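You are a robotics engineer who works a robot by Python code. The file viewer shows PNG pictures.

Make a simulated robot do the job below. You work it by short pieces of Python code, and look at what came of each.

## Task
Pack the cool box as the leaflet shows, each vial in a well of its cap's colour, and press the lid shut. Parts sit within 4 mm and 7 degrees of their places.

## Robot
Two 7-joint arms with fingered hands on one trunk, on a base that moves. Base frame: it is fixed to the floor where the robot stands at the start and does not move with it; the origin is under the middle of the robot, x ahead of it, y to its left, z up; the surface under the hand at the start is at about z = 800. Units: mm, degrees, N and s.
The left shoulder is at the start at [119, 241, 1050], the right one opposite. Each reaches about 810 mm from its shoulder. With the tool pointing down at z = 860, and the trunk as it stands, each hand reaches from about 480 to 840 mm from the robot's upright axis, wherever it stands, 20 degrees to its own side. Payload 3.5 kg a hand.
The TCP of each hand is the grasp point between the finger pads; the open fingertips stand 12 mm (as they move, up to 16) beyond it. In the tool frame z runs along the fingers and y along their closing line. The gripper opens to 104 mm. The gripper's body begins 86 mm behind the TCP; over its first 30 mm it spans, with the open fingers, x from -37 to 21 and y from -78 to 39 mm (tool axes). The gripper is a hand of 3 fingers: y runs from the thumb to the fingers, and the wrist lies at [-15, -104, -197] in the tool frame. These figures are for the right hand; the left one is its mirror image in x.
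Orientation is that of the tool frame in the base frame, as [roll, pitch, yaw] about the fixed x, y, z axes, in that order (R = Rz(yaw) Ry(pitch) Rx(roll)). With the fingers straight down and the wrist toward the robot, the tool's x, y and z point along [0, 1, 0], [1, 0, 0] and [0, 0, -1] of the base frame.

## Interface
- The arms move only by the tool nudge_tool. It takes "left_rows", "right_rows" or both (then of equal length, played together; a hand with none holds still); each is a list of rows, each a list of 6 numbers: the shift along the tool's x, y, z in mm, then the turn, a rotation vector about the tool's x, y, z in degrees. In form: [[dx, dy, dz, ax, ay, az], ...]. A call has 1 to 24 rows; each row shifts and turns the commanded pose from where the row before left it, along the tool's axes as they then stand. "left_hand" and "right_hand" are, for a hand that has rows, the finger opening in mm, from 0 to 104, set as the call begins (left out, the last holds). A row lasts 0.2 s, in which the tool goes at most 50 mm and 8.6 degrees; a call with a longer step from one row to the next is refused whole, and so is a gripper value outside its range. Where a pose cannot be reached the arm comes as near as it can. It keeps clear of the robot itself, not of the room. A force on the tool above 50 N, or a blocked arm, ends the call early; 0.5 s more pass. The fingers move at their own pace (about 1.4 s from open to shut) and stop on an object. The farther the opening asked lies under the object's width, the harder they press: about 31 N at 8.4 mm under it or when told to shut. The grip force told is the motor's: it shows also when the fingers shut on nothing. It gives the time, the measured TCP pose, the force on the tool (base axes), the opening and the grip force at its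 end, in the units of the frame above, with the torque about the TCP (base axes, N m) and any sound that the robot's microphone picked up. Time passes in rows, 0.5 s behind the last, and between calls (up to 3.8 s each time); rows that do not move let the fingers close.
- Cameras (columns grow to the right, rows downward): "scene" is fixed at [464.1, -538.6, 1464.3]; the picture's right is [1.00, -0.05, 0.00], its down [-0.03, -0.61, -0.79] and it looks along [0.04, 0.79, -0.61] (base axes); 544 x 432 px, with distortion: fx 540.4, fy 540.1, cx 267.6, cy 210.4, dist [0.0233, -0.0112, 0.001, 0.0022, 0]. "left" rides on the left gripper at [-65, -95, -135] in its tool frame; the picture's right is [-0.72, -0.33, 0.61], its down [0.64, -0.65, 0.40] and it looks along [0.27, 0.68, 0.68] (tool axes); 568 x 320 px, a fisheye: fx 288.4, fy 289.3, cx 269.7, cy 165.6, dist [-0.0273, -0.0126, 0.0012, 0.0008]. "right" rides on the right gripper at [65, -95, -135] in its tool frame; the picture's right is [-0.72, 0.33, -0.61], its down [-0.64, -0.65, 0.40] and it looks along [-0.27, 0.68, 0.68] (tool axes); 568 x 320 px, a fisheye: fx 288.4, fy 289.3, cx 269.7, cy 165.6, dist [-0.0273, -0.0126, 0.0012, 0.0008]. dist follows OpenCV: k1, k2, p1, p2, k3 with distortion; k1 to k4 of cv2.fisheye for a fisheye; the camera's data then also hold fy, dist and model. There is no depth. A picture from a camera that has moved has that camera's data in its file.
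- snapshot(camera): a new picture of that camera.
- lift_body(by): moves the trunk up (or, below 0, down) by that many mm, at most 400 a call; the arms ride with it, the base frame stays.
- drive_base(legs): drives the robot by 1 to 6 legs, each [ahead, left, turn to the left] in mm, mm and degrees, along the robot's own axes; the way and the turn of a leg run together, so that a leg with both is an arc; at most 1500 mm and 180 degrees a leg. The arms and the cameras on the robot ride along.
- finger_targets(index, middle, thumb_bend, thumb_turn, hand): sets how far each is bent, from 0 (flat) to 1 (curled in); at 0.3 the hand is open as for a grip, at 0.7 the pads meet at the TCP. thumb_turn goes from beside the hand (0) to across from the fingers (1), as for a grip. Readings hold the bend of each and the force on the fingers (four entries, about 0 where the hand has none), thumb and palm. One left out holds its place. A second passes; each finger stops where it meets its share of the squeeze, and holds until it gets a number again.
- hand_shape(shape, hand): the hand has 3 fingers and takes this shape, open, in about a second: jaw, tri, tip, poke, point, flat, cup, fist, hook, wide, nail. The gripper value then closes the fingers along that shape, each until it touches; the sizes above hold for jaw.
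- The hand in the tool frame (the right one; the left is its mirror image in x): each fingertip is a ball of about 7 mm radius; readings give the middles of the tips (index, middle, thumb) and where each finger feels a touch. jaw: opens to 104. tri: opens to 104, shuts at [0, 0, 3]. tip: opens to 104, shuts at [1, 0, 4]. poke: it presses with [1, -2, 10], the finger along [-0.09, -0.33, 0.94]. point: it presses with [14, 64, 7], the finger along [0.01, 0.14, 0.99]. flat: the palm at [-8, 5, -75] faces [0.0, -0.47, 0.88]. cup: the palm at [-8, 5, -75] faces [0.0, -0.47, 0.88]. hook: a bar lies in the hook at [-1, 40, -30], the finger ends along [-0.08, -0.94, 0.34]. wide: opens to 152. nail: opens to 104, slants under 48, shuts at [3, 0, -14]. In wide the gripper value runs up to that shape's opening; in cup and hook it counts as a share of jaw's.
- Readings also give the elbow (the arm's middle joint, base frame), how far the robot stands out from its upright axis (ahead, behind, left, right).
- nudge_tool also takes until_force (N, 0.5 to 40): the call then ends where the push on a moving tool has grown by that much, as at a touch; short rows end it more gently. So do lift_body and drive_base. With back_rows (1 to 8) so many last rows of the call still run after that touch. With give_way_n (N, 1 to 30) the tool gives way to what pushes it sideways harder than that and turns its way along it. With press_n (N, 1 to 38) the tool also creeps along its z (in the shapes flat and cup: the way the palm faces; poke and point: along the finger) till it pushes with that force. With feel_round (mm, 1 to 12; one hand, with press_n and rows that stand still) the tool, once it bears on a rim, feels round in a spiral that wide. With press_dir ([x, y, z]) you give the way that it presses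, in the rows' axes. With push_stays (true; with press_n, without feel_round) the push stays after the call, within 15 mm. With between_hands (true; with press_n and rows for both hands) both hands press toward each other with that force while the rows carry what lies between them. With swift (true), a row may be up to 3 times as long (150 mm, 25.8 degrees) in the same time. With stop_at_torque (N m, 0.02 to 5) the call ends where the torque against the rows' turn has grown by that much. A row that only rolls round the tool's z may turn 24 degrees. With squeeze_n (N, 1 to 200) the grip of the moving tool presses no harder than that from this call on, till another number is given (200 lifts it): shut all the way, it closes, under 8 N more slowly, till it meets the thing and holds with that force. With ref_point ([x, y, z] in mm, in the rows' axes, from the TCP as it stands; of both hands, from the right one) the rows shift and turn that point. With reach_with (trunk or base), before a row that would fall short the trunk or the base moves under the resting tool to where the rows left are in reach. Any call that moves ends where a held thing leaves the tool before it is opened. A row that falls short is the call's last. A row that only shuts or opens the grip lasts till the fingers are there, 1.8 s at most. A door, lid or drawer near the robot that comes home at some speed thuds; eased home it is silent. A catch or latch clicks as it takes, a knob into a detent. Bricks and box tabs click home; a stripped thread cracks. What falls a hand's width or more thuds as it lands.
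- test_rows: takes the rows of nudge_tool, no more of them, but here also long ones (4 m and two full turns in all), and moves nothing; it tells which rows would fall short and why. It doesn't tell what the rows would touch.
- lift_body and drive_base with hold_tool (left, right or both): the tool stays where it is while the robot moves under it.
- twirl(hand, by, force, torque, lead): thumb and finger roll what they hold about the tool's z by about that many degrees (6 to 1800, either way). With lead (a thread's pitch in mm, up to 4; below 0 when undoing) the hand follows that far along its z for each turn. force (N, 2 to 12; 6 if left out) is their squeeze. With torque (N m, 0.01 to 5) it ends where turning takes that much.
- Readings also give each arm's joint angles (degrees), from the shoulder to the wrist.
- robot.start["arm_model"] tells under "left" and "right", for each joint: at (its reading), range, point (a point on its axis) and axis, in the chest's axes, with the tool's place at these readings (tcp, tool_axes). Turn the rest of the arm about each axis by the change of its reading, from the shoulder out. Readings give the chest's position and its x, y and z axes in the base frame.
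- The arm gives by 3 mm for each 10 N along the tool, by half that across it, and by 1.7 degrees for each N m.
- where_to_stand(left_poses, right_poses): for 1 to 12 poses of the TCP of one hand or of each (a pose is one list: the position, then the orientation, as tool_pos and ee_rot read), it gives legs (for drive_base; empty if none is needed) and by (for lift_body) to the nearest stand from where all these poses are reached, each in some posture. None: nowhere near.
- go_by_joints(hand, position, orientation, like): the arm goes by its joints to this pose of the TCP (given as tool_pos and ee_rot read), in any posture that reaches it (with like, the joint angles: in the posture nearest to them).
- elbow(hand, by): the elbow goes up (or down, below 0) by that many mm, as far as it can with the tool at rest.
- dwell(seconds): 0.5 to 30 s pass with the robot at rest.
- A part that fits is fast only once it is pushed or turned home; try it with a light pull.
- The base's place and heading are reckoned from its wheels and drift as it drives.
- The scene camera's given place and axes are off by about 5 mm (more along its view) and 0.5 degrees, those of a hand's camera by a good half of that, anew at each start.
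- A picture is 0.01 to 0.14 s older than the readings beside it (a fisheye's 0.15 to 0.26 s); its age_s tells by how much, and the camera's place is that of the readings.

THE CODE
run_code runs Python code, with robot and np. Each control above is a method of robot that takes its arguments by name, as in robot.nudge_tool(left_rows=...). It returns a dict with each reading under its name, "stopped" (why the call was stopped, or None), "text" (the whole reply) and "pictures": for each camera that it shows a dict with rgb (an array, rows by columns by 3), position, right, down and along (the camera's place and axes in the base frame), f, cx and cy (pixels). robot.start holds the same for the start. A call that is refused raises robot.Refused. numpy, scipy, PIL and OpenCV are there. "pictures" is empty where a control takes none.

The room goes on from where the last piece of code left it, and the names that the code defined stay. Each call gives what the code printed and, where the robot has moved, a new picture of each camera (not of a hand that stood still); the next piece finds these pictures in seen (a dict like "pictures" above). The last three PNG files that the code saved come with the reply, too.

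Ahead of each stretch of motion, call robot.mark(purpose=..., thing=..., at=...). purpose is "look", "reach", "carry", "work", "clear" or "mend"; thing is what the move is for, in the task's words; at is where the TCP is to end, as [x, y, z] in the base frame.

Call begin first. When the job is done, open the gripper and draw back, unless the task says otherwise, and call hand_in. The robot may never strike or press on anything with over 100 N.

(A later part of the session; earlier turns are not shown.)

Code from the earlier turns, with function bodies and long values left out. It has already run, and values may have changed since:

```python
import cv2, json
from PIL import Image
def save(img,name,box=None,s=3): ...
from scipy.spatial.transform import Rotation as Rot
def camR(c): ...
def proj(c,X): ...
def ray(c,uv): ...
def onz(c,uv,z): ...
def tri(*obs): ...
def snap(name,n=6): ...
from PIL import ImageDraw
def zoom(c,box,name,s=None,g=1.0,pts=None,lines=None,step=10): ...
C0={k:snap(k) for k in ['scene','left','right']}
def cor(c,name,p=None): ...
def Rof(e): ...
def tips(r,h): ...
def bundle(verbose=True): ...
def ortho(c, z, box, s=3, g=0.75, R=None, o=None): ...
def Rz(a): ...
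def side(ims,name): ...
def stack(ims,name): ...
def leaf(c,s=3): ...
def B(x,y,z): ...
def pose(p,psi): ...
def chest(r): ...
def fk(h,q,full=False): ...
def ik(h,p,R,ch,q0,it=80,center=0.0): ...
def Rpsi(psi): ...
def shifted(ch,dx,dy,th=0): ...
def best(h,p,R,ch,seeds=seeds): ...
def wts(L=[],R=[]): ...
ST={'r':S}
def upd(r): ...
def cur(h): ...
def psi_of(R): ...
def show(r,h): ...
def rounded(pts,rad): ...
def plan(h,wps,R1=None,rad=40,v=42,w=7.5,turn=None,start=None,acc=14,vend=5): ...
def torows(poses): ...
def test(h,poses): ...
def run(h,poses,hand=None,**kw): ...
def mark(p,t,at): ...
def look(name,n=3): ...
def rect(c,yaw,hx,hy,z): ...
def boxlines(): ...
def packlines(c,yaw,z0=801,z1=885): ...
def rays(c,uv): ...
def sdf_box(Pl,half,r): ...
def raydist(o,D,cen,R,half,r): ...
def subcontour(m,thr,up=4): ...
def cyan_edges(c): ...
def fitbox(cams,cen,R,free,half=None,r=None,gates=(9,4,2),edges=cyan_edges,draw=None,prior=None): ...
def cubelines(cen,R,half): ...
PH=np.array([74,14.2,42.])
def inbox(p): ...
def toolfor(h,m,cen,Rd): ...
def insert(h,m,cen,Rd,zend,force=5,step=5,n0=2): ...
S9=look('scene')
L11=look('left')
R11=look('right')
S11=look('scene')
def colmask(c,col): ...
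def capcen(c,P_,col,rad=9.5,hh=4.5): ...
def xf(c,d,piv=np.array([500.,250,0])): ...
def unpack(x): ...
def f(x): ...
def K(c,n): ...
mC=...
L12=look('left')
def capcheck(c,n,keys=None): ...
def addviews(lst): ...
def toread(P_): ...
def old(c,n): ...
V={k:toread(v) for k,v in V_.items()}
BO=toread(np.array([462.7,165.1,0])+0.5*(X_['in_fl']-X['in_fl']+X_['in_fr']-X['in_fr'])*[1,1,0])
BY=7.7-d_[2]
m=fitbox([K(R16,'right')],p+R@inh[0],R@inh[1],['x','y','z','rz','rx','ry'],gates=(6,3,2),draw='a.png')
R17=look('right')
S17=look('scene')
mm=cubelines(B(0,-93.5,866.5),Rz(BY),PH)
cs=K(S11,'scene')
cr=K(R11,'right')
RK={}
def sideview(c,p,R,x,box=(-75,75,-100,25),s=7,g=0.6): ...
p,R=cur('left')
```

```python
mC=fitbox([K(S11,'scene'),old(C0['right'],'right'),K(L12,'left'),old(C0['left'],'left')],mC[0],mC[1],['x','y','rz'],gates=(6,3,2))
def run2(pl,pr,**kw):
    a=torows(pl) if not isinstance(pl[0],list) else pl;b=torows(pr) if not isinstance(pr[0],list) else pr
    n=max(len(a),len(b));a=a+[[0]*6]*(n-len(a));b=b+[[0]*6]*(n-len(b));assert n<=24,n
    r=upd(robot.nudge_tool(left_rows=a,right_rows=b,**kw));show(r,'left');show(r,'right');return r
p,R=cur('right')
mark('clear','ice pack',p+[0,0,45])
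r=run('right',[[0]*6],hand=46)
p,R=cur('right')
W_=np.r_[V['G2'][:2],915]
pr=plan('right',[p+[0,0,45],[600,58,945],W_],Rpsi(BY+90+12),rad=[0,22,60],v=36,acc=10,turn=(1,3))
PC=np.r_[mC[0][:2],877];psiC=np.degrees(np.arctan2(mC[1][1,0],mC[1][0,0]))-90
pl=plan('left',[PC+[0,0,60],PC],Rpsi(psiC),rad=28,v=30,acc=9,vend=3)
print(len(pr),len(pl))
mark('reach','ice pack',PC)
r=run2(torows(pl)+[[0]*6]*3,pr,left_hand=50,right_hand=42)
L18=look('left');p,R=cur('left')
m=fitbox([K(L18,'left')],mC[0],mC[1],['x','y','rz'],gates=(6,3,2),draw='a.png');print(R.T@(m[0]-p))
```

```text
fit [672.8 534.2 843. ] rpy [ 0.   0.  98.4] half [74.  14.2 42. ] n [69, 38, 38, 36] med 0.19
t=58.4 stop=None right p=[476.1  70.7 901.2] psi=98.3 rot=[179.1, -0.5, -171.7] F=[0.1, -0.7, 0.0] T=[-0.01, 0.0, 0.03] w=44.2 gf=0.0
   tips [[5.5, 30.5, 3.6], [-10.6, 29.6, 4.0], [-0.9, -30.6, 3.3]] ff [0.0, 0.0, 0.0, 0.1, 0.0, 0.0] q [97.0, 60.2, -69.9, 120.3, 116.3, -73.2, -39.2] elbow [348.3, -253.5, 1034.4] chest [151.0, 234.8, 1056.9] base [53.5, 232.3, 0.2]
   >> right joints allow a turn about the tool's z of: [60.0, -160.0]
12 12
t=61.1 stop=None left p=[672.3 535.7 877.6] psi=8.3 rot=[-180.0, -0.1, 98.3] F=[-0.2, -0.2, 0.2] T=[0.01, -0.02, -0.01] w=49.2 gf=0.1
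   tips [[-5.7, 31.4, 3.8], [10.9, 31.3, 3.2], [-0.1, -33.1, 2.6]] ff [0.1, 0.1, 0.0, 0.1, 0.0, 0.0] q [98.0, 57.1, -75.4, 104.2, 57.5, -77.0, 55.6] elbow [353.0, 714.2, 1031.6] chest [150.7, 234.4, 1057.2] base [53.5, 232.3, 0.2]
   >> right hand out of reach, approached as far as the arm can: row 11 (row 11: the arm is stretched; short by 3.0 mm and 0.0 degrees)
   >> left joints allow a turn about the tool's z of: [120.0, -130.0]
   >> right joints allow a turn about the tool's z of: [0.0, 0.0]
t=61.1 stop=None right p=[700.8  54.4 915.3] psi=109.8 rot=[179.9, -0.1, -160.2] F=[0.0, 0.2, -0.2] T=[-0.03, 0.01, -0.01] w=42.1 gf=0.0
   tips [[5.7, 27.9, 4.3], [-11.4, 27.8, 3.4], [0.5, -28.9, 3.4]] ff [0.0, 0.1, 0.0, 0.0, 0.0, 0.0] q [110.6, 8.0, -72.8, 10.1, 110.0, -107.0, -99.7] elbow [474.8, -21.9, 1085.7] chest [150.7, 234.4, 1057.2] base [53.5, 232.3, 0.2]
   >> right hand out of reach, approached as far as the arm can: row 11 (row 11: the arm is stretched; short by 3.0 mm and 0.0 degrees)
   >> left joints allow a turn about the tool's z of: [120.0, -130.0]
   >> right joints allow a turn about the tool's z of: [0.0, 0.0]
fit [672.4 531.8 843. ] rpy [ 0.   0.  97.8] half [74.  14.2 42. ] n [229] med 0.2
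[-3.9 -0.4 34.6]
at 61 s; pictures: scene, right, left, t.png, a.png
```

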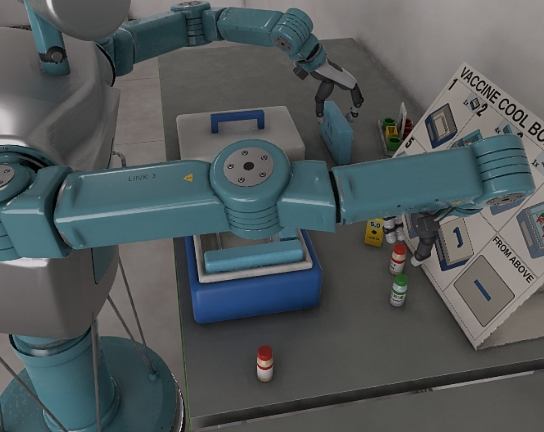

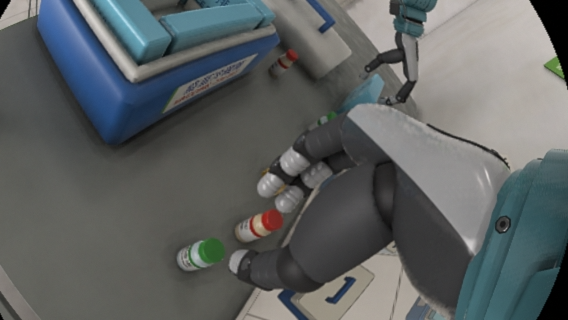

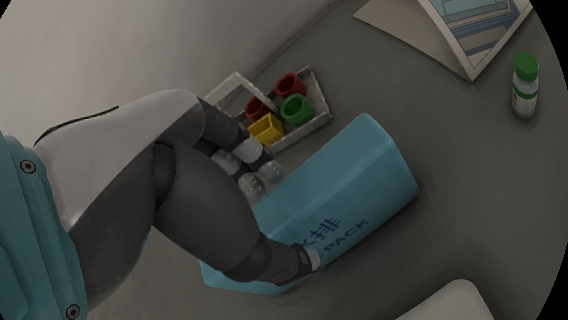

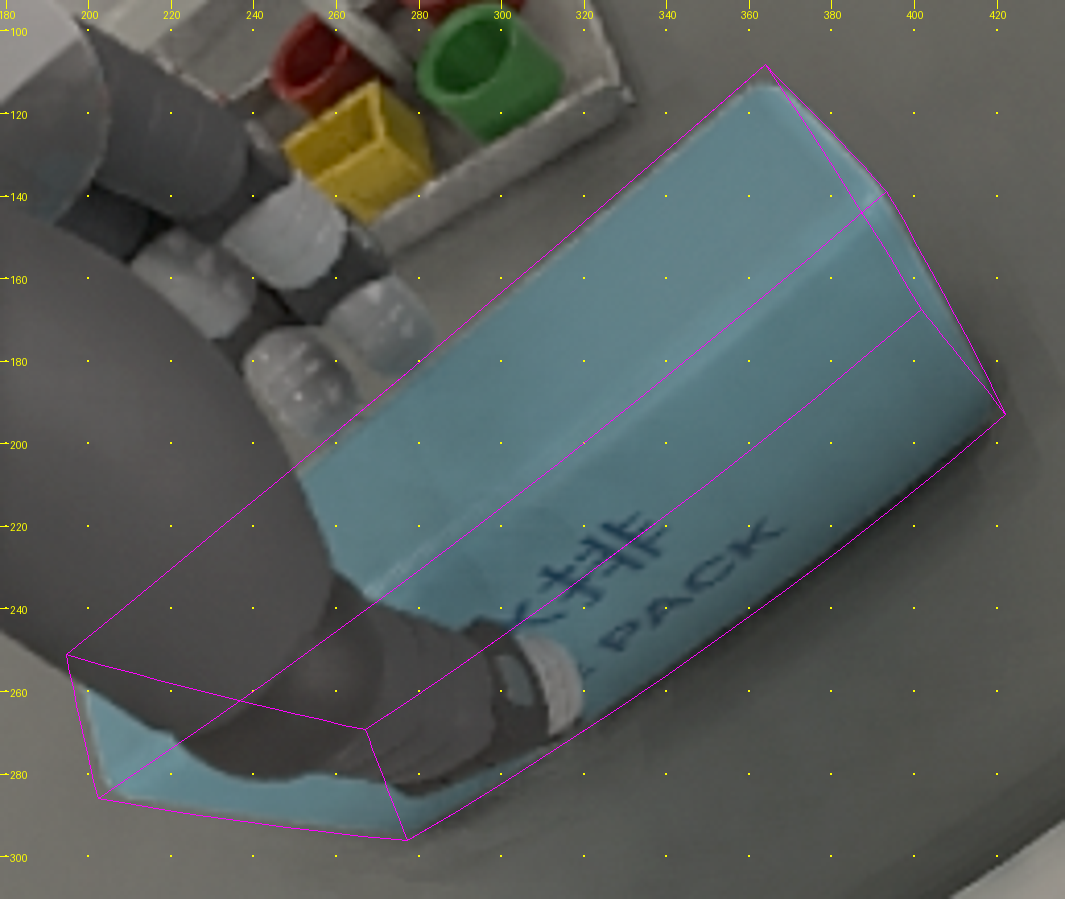

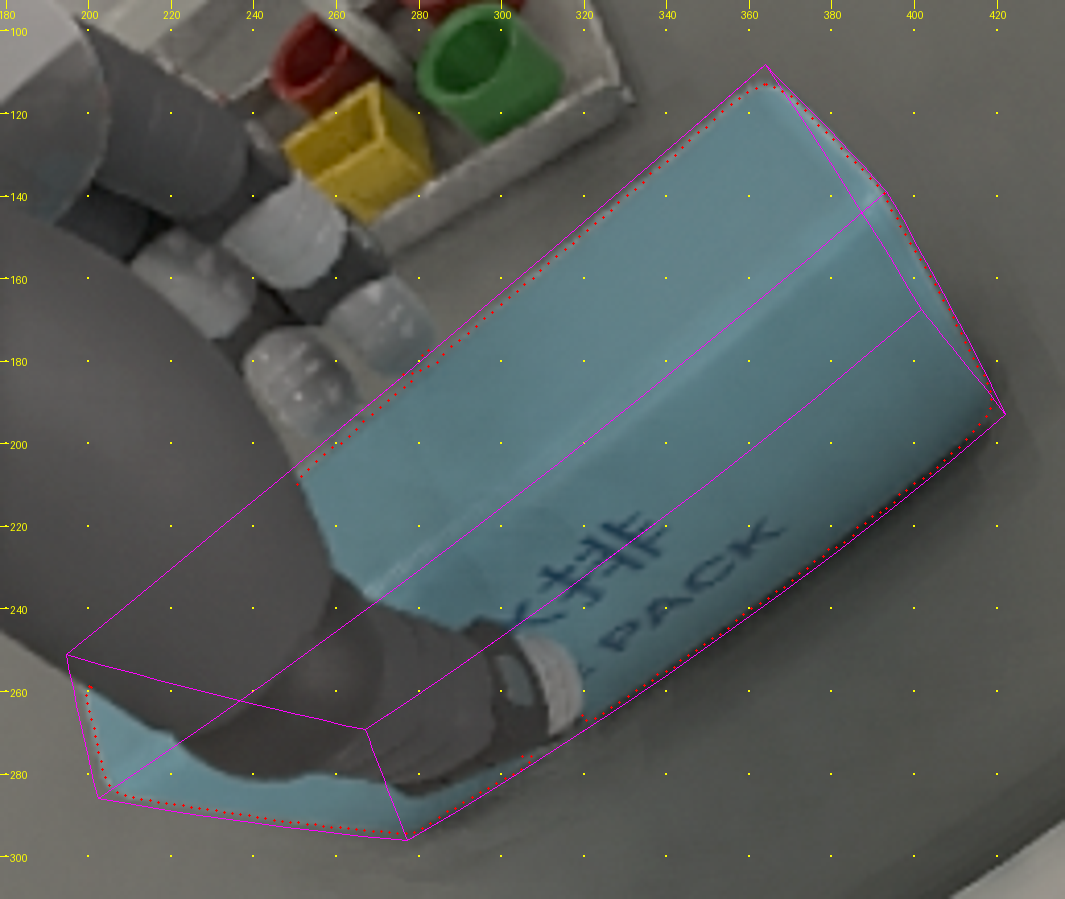

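```python
r=run('left',[[-1.7,0,0.4,0,0,0],[-1.7,0,0.4,0,0,0]],hand=36)
r=run('left',[[0]*6],hand=22)
ff=r['left_finger forces'];print(r.get('left_touch'))
L19=look('left');p,R=cur('left')
m=fitbox([K(L19,'left')],m[0],m[1],['x','y','rz','rx'],gates=(6,3,2));inh=(R.T@(m[0]-p),R.T@m[1]);print(inh[0])
tgt=B(-60.2,0,992)-Rpsi(BY)@np.array([inh[0][0],inh[0][1],0])
poses=plan('left',[p+[0,0,125],[tgt[0],tgt[1],1002],tgt],Rpsi(BY),rad=[0,60,10],v=40,acc=9,turn=(1,2),vend=3)
print(np.array([inbox(q[0]) for q in poses]))
test('left',poses)
print(robot.test_rows(left_rows=torows([poses[0],poses[4],poses[-3],poses[-1]])+[[0,0,30,0,0,0]]*3)['text'])
```

```text
t=61.9 stop=None left p=[674.1 531.6 875.9] psi=8.4 rot=[-180.0, 0.0, 98.4] F=[-0.6, 0.0, 0.2] T=[0.03, 0.0, -0.02] w=36.3 gf=0.1
   tips [[-6.4, 24.2, 3.9], [10.8, 25.4, 4.6], [0.2, -23.9, 3.1]] ff [0.0, 0.0, 0.1, 0.1, 0.0, 0.0] q [97.9, 56.5, -75.4, 104.0, 57.1, -77.1, 56.1] elbow [358.4, 712.3, 1031.4] chest [150.9, 234.8, 1057.2] base [53.5, 232.3, 0.2]
   >> left joints allow a turn about the tool's z of: [120.0, -130.0]
t=63.0 stop=None left p=[674.2 531.4 875.5] psi=8.3 rot=[-180.0, 0.0, 98.3] F=[0.8, -0.3, 0.6] T=[0.0, -0.01, 0.01] w=25.1 gf=15.2
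   tips [[-4.6, 18.3, 3.2], [11.1, 19.7, 4.7], [0.5, -19.7, 3.4]] ff [10.5, 4.7, 0.1, 0.0, 15.0, 0.1] q [97.9, 56.5, -75.4, 104.1, 57.1, -77.1, 56.1] elbow [358.4, 712.3, 1031.4] chest [150.9, 234.8, 1057.2] base [53.5, 232.3, 0.2]
   >> left joints allow a turn about the tool's z of: [120.0, -130.0]
[[-5.1, 14.7, 4.0], [10.4, 14.1, 4.1], [-0.2, -14.9, 2.8]]
fit [674.7 531.9 843. ] rpy [ 0.5 -0.  98. ] half [74.  14.2 42. ] n [231] med 0.15
[ 0.4  0.5 32.5]
[[ 261.2  335.1  875.5]
 [ 261.2  335.1  885.3]
 [ 261.2  335.1  903.4]
 [ 261.2  335.1  929.7]
 [ 259.1  333.   963.9]
 [ 243.4  316.6  993.3]
 [ 217.7  289.8 1000.7]
 [ 191.3  262.2 1000.8]
 [ 164.8  234.7 1000.9]
 [ 138.3  207.1 1001.1]
 [ 111.9  179.5 1001.2]
 [  85.4  151.9 1001.3]
 [  58.9  124.3 1001.4]
 [  32.5   96.8 1001.6]
 [   8.3   71.6 1001.7]
 [ -12.4   49.9 1001.8]
 [ -29.8   31.9 1001.9]
 [ -43.7   17.3 1001.9]
 [ -54.2    6.4 1002. ]
 [ -60.1    0.3  997.2]
 [ -60.7   -0.4  992. ]]
20 rows: left hand would fall short: row 16, 17, 18, 19 (row 16: the arm would meet the robot's body; short by 25.0 mm and 0.0 degrees; the last pose is in reach with the trunk moved by 50.0 mm; with reach_with the robot looks for a place from which the rows are in reach)
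left fingertips at the last pose, as now bent (base frame): [[422.0, 152.0, 988.0], [420.0, 168.0, 988.0], [382.0, 151.0, 989.0]]
left hand would fall short: row 2, 3, 4 (row 2: the arm would meet the robot's body; short by 61.0 mm and 0.0 degrees; another posture of the arm reaches the last pose; with reach_with the robot looks for a place from which the rows are in reach)
left fingertips at the last pose, as now bent (base frame): [[422.0, 152.0, 898.0], [420.0, 168.0, 898.0], [382.0, 151.0, 899.0]]
at 63 s; pictures: scene, left
```

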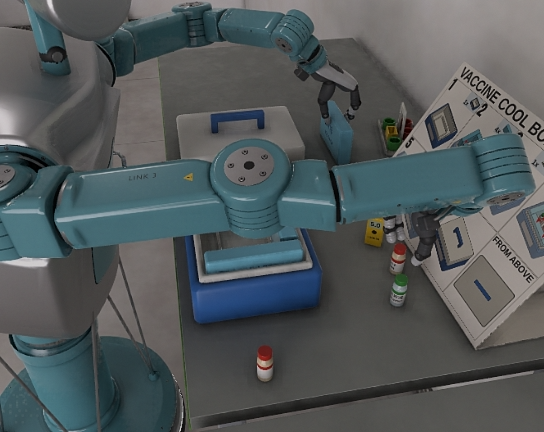

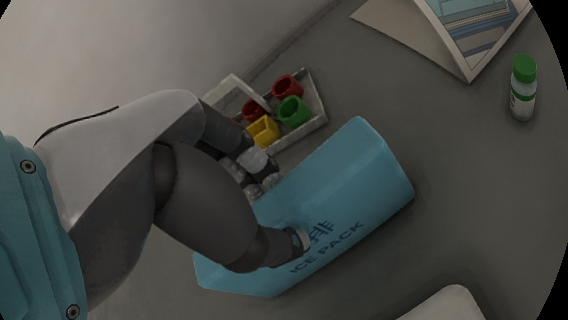

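```python
def direct(h,targets):
    ps=[cur(h)]+[(np.array(p,float),Rpsi(s) if np.isscalar(s) else s) for p,s in targets];return torows(ps)
p,R=cur('left')
up=p+[0,0,125]
for nm,t in [('C',[(up,8.3),(B(0,60,1000),BY),(B(-60,0,1000),BY),(B(-60,0,950),BY),(B(-60,0,900),BY)]),('C low',[(up,8.3),(B(0,60,1000),BY),(B(-60,0,900),BY)]),('rack',[(up,8.3),(B(0,60,1000),BY),(B(0,0,1000),BY),(B(0,0,950),BY),(B(0,0,900),BY)])]:
    lr=direct('left',t)
    print(nm,robot.test_rows(left_rows=lr)['text'].split('\n')[0])
    rr=direct('right',[([640,-100,950],70)]);rr+=[[0]*6]*(len(lr)-1)
    print(nm,'right away:',robot.test_rows(left_rows=lr,right_rows=rr)['text'].split('\n')[0])
for nm,ps in [('C',[pose(B(-60,0,z),BY) for z in(900,950,1000)]),('rack',[pose(B(0,0,z),BY) for z in(900,950,1000)]),('rackpick',[pose([831,563,z],-5.5) for z in(876,950)])]:
    print(nm,robot.where_to_stand(left_poses=ps)['text'])
```

```text
C left hand would fall short: row 3 (row 3: the arm would meet the robot's body; short by 68.0 mm and 0.0 degrees; another posture of the arm reaches the last pose; with reach_with the robot looks for a place from which the rows are in reach)
C right away: left hand would fall short: row 3 (row 3: the arm would meet the robot's body; short by 69.0 mm and 0.0 degrees; another posture of the arm reaches the last pose; with reach_with the robot looks for a place from which the rows are in reach)
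C low every row is in reach
C low right away: every row is in reach
rack every row is in reach
rack right away: every row is in reach
C legs: []
by: 100.0
rack legs: []
by: 0.0
rackpick legs: [[150.0, 150.0, 0.0]]
by: 100.0
at 63 s; pictures: scene
```

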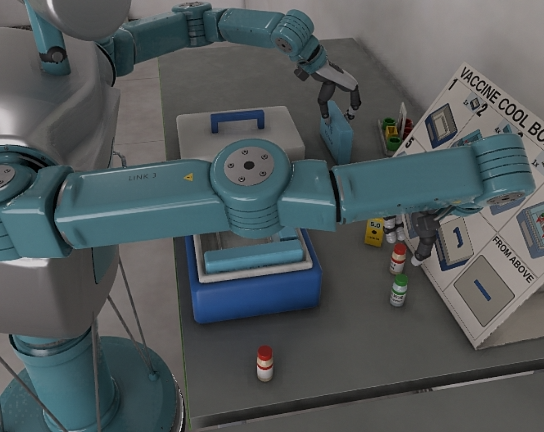

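```python
hv=B(-15,0,988)
poses=plan('left',[p+[0,0,122],B(0,15,998),hv],Rpsi(BY),rad=[0,60,15],v=40,acc=9,turn=(1,2),vend=3)
test('left',poses)
p2=plan('left',[B(-22,0,965),B(-58,0,945),B(-60,0,925),B(-60,0,898)],Rpsi(BY),rad=10,v=10,start=poses[-1])
ps=poses[::2]+p2[1:]
print(len(ps),robot.test_rows(left_rows=torows(ps))['text'])
for z in(950,965,980):
    print(z,robot.test_rows(left_rows=direct('left',[(up,8.3),(B(0,15,998),BY),(B(-20,0,z),BY),(B(-40,0,z),BY),(B(-60,0,z),BY)]))['text'].split('\n')[0])
print(robot.test_rows(left_rows=direct('left',[([750,550,960],0),([831,563,930],-5.5),([831,563,876],-5.5),([831,563,950],-5.5),([800,563,1000],-5.5)]))['text'])
```

```text
19 rows: every row is in reach
left fingertips at the last pose, as now bent (base frame): [[467.0, 159.0, 984.0], [466.0, 175.0, 984.0], [428.0, 158.0, 985.0]]
22 every row is in reach
left fingertips at the last pose, as now bent (base frame): [[422.0, 153.0, 895.0], [421.0, 169.0, 895.0], [383.0, 152.0, 896.0]]
950 every row is in reach
965 every row is in reach
980 every row is in reach
every row is in reach
left fingertips at the last pose, as now bent (base frame): [[817.0, 557.0, 996.0], [820.0, 573.0, 996.0], [779.0, 566.0, 997.0]]
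at 63 s; pictures: scene
```

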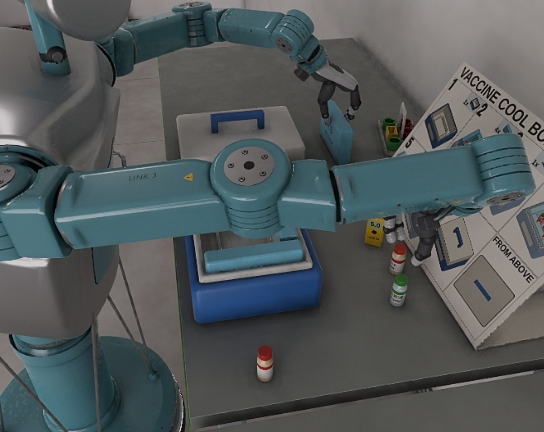

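```python
hv=B(-25,0,990)
mark('carry','ice pack',B(-60,0,899))
poses=plan('left',[p+[0,0,122],B(0,18,998),hv],Rpsi(BY),rad=[0,60,15],v=38,acc=9,turn=(1,2),vend=3)
test('left',poses)
r=run('left',torows(poses)+[[0]*6]*3)
L20=look('left');p,R=cur('left')
m=fitbox([K(L20,'left')],p+R@inh[0],R@inh[1],['x','y','z','rz','rx','ry'],gates=(6,3,2),draw='a.png')
print(inbox(m[0]),'tilt in box',Rot.from_matrix(Rz(BY+90).T@m[1]).as_euler('xyz',degrees=True),R.T@(m[0]-p))
ortho(K(L20,'left'),888,(-105,105,-140,140),4,R=Rz(BY),o=BO).save('b.png')
ortho(K(L20,'left'),908,(-105,105,-140,140),4,R=Rz(BY),o=BO).save('c.png')
print(inbox(K(L20,'left')['position']))
capcheck(L20,'left')
```

```text
19 rows: every row is in reach
left fingertips at the last pose, as now bent (base frame): [[457.0, 157.0, 986.0], [456.0, 173.0, 986.0], [417.0, 157.0, 987.0]]
t=67.9 stop=None left p=[437.3 160.8 990.1] psi=8.4 rot=[-180.0, 0.0, 98.4] F=[-0.5, -0.5, -2.9] T=[0.02, 0.0, -0.01] w=24.2 gf=8.9
   tips [[-5.5, 18.8, 4.0], [9.6, 20.3, 3.9], [0.3, -20.7, 2.8]] ff [5.7, 2.8, 0.0, 0.1, 8.4, 0.0] q [144.3, -4.2, -88.6, 110.2, 93.8, -95.1, 121.0] elbow [407.4, 425.7, 1236.9] chest [151.1, 234.8, 1057.0] base [53.5, 232.3, 0.2]
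   >> left joints allow a turn about the tool's z of: [230.0, -80.0]
fit [436.2 160.3 957.5] rpy [ 0.9  3.4 97.2] half [74.  14.2 42. ] n [186] med 0.28
[-25.8   0.3 957.5] tilt in box [ 0.9  3.4 -0.7] [-0.4 -1.1 32.6]
[-119.3  -61.7 1122.7]
left R2 0.99 px [ 0.9 -0.1] mm [-1.2 -1.3  0. ]
left R3 1.03 px [1.6 0.2] mm [-1.5 -1.5  0. ]
left G2 0.98 px [ 1.4 -0.2] mm [-1.7 -1.8  0. ]
at 68 s; pictures: scene, left, a.png, b.png, c.png
```

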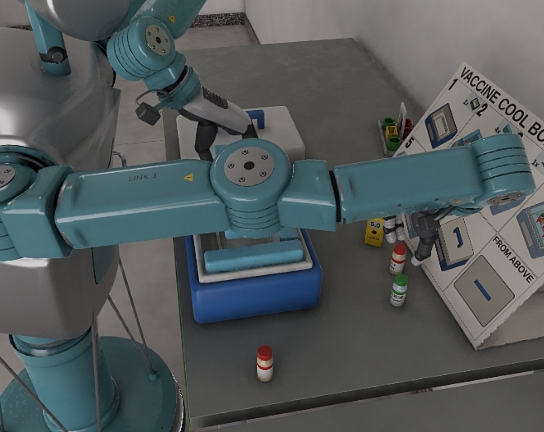

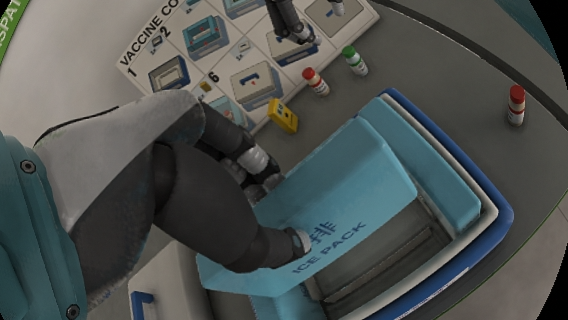

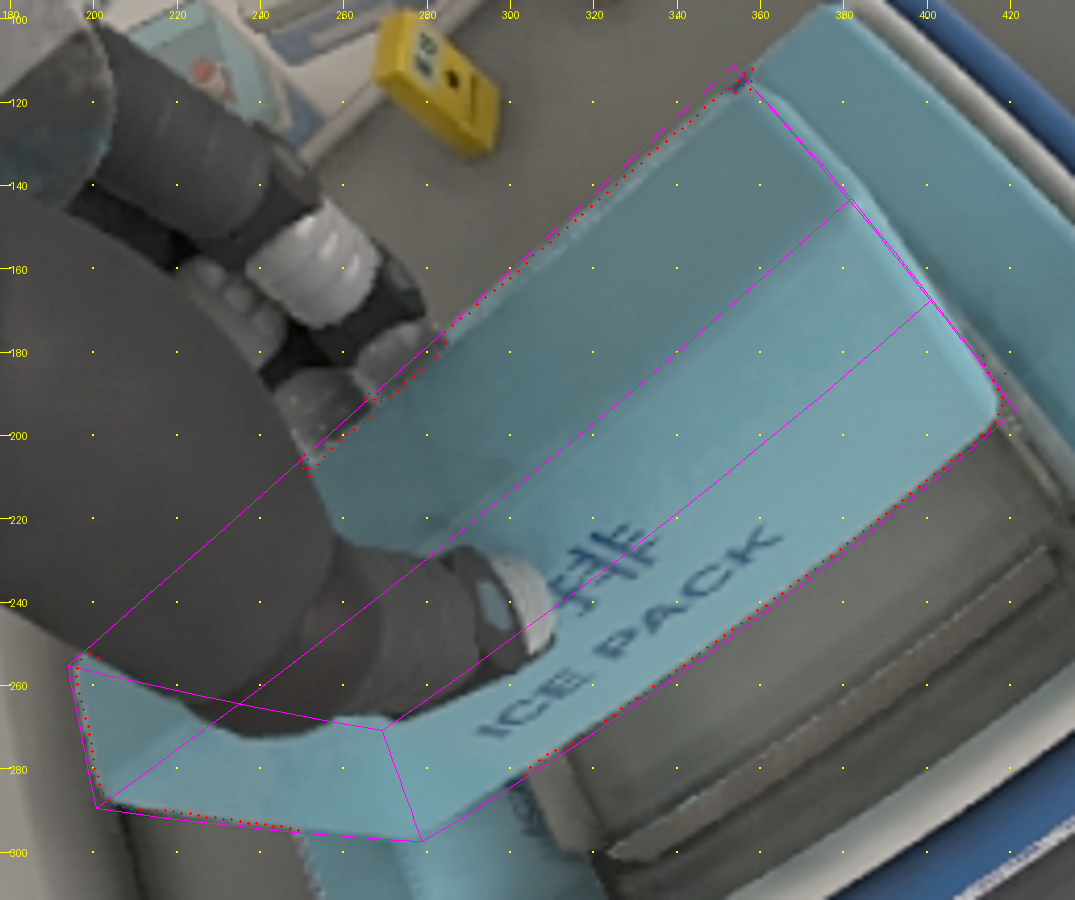

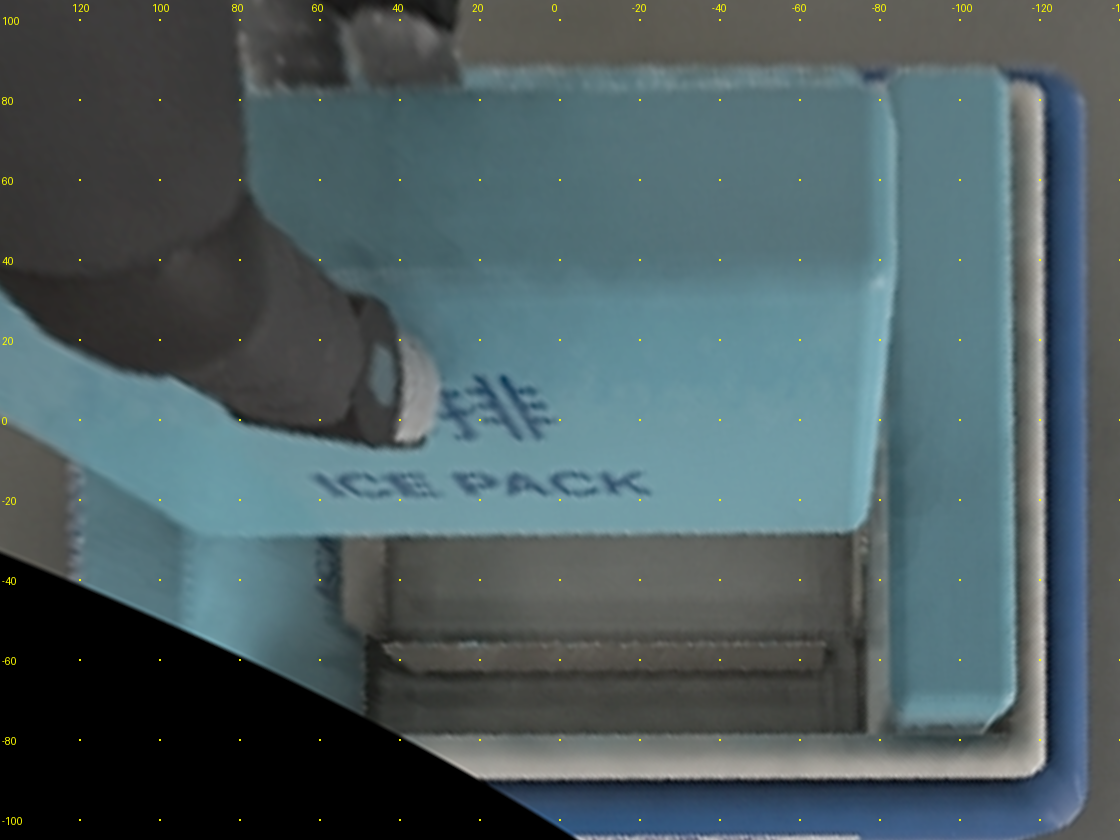

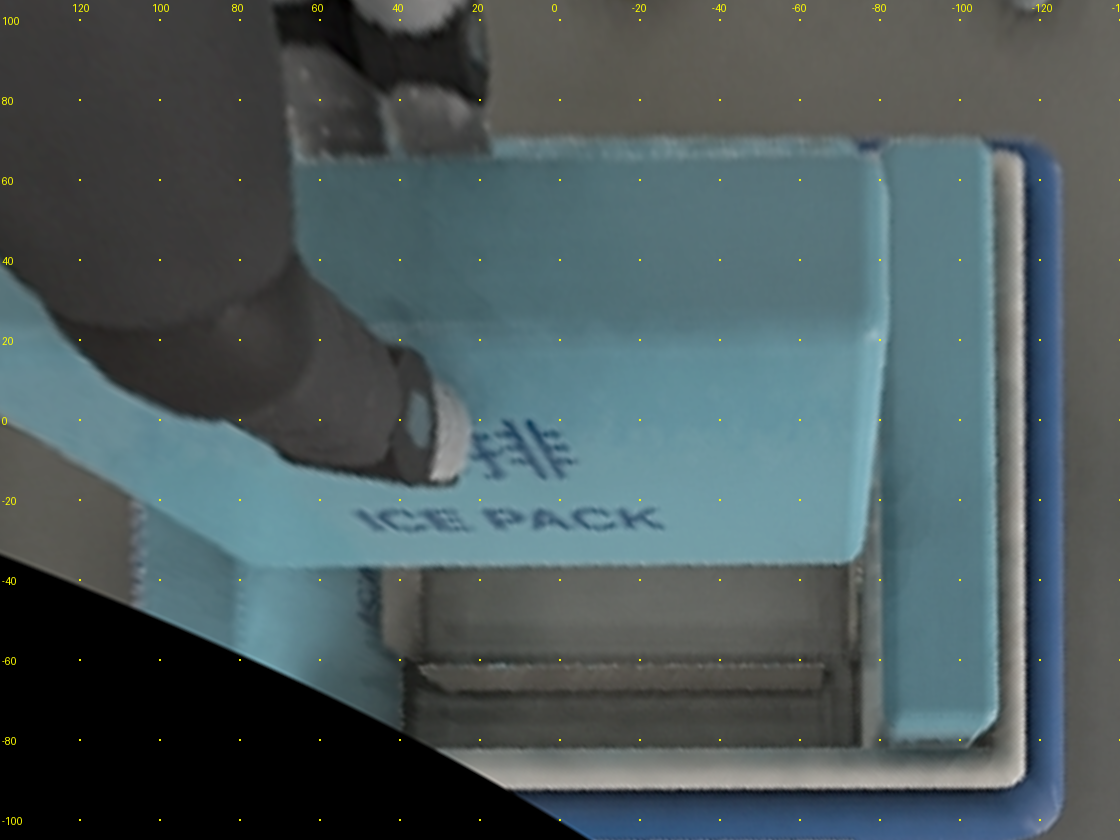

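```python
p,R=cur('left');pb=inbox(p)
dx=-62.2+26.1;dy=-0.6
wp=[B(pb[0]-3,pb[1]+dy,972),B(pb[0]+dx+1,pb[1]+dy,950),B(pb[0]+dx,pb[1]+dy,930),B(pb[0]+dx,pb[1]+dy,896.5)]
poses=plan('left',wp,Rz(-0.3)@R,rad=9,v=5.6,acc=10,vend=4)
test('left',poses)
r=run('left',poses,until_force=5)
L21=look('left');S21=look('scene');R21=look('right')
print(inbox(cur('left')[0]))
ortho(K(L21,'left'),908,(-105,105,-140,140),4,R=Rz(BY),o=BO).save('c.png')
```

```text
20 rows: every row is in reach
left fingertips at the last pose, as now bent (base frame): [[421.0, 150.0, 893.0], [420.0, 166.0, 893.0], [381.0, 151.0, 894.0]]
t=71.6 stop=stopped in row 15 (left hand): the held thing left the tool; the commanded pose is now the measured one left p=[402.3 154.6 933.1] psi=7.9 rot=[179.9, -0.1, 97.9] F=[1.0, 0.2, 0.2] T=[0.0, -0.03, -0.03] w=22.3 gf=0.1
   tips [[-5.9, 18.4, 4.2], [10.8, 18.3, 4.3], [0.0, -18.6, 2.7]] ff [0.0, 0.1, 0.1, 0.1, 0.0, 0.0] q [141.3, -10.2, -91.6, 116.9, 90.8, -93.2, 133.3] elbow [409.0, 393.6, 1218.9] chest [150.9, 234.8, 1057.0] base [53.5, 232.3, 0.2]
   >> left joints allow a turn about the tool's z of: [260.0, -20.0]
   >> stopped in row 15 (left hand): the held thing left the tool; the commanded pose is now the measured one
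[-60.2  -0.6 933.1]
at 72 s; pictures: scene, left, c.png
```

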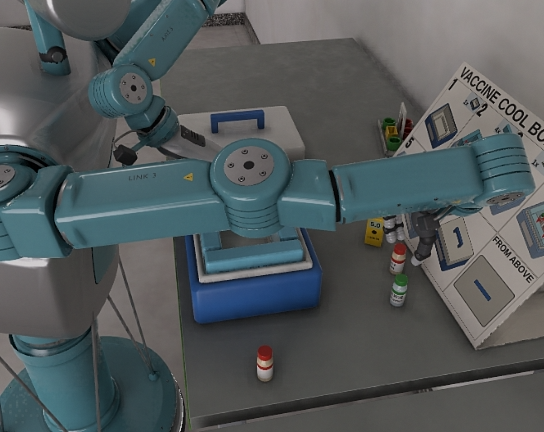

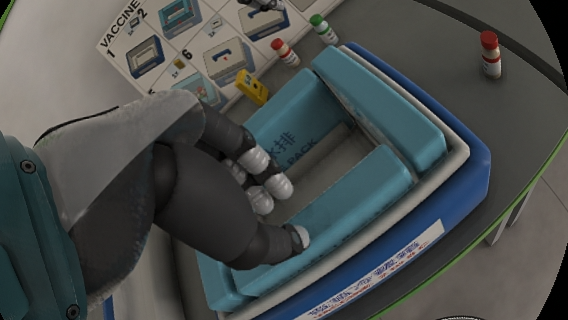

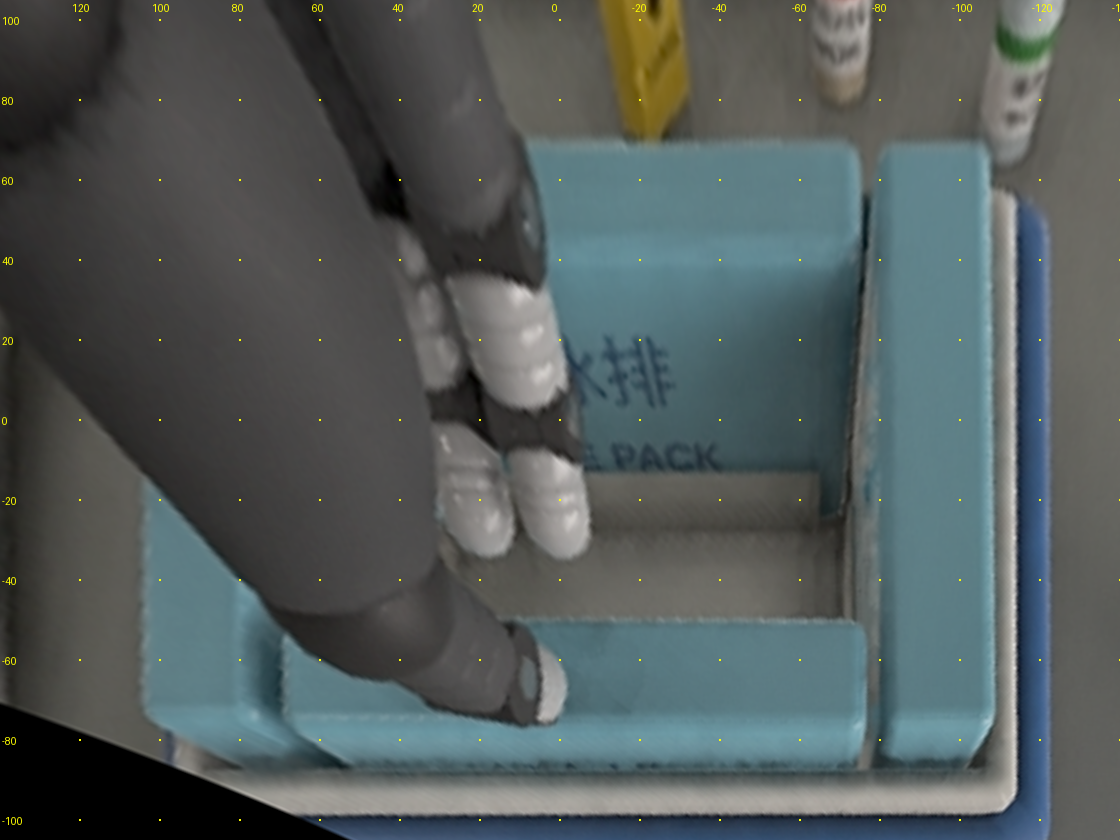

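```python
r=upd(robot.dwell(seconds=0.5));show(r,'left')
L21=look('left');S21=look('scene');R21=look('right')
ortho(K(L21,'left'),906,(-105,105,-140,140),4.5,R=Rz(BY),o=BO).save('a.png')
def packs(dz=0,off=(0,0)):
    L=[]
    for x,y,a in[(60.3,0,90),(-60.3,0,90),(0,93.5,0),(0,-93.5,0)]: L+=rect(B(x+off[0],y+off[1],0),BY+a,74,14,907+dz)
    return L
zoom(K(R21,'right'),(30,0,310,130),'b.png',g=0.7,lines=packs())
zoom(K(S21,'scene'),(180,220,330,300),'c.png',g=0.7,lines=packs())
```

```text
t=72.1 stop=None left p=[402.4 154.6 933.1] psi=7.9 rot=[179.9, -0.1, 97.9] F=[-0.4, 0.7, 0.9] T=[0.02, 0.0, 0.01] w=22.6 gf=0.2
   tips [[-5.9, 18.4, 4.2], [10.8, 18.3, 4.3], [-0.5, -19.1, 2.9]] ff [0.0, 0.1, 0.0, 0.0, 0.0, 0.0] q [141.3, -10.2, -91.6, 116.9, 90.8, -93.2, 133.3] elbow [409.0, 393.6, 1218.9] chest [151.0, 234.8, 1057.0] base [53.5, 232.3, 0.2]
at 72 s; pictures: scene, a.png, b.png, c.png
```

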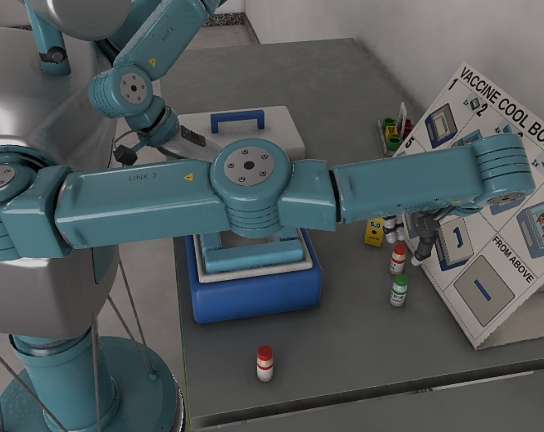

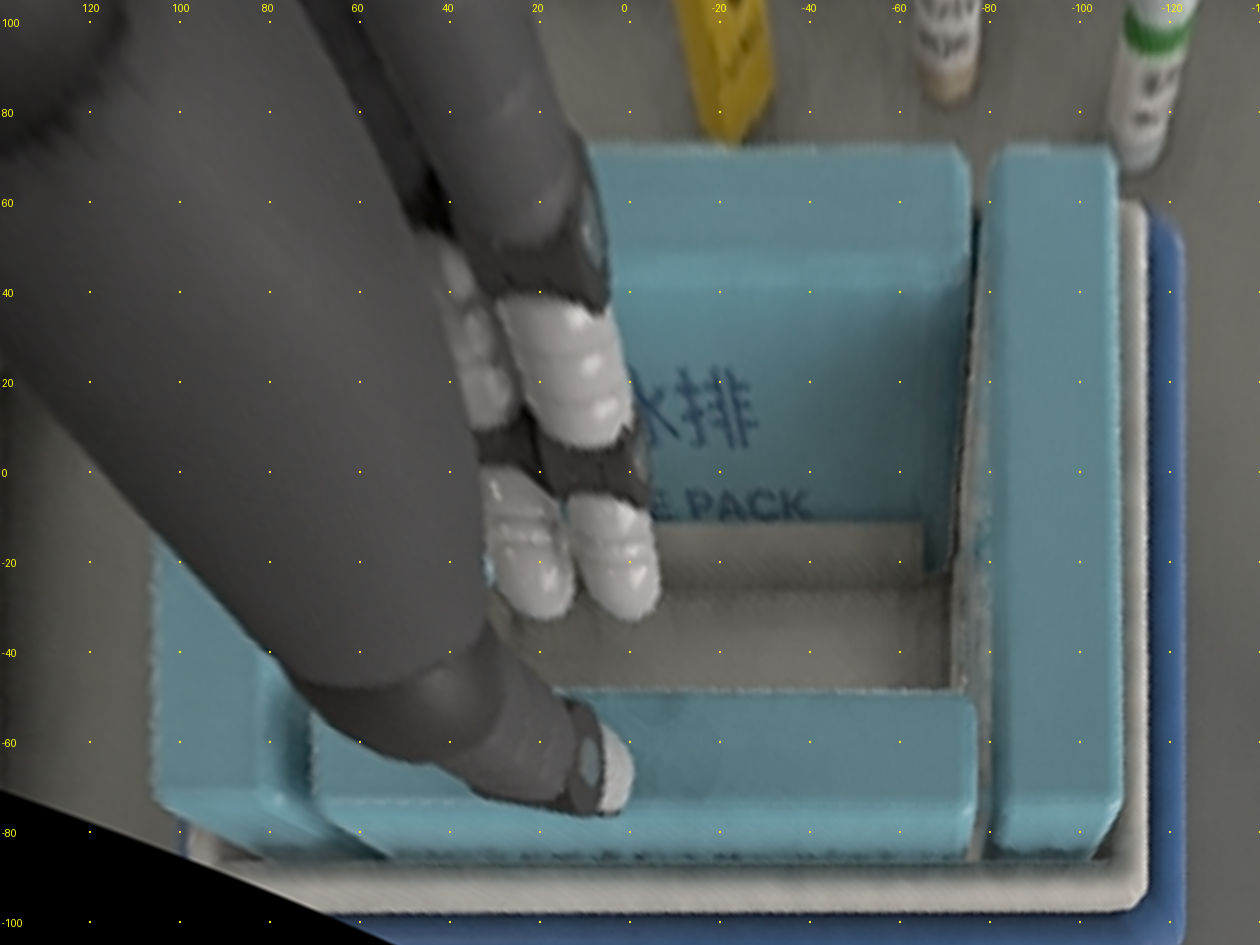

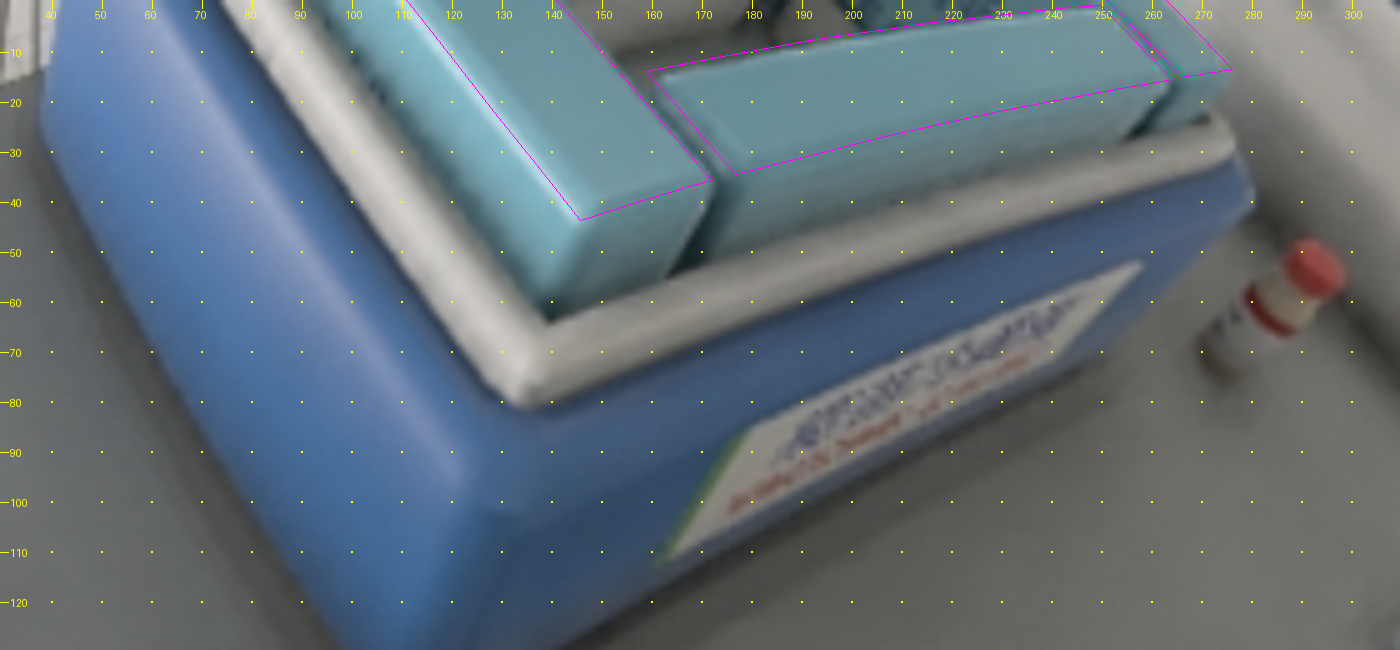

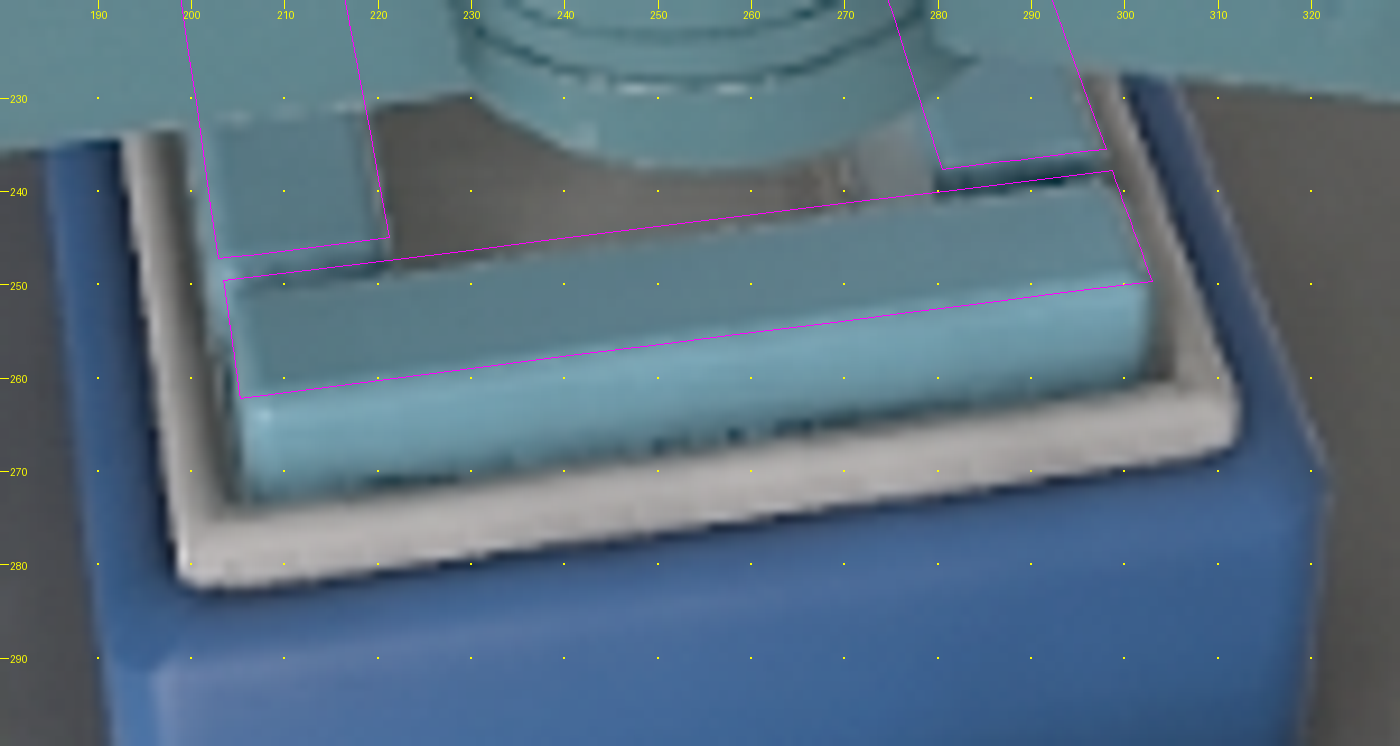

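```python
zoom(K(L19,'left'),(195,55,340,165),'a.png',g=0.6,step=5)
RC=np.array([830.7,563.5,0]);RY=-5.5
ims=[ortho(K(c,n),z,(-55,55,-90,90),3.8,R=Rz(RY),o=RC,g=0.6) for c,n,z in[(L19,'left',826),(R11,'right',826)]]
side(ims,'b.png')
ims=[ortho(K(c,n),z,(-55,55,-90,90),3.8,R=Rz(RY),o=RC,g=0.6) for c,n,z in[(L19,'left',803),(R11,'right',803)]]
side(ims,'c.png')
```

```text
at 72 s; pictures: a.png, b.png, c.png
```

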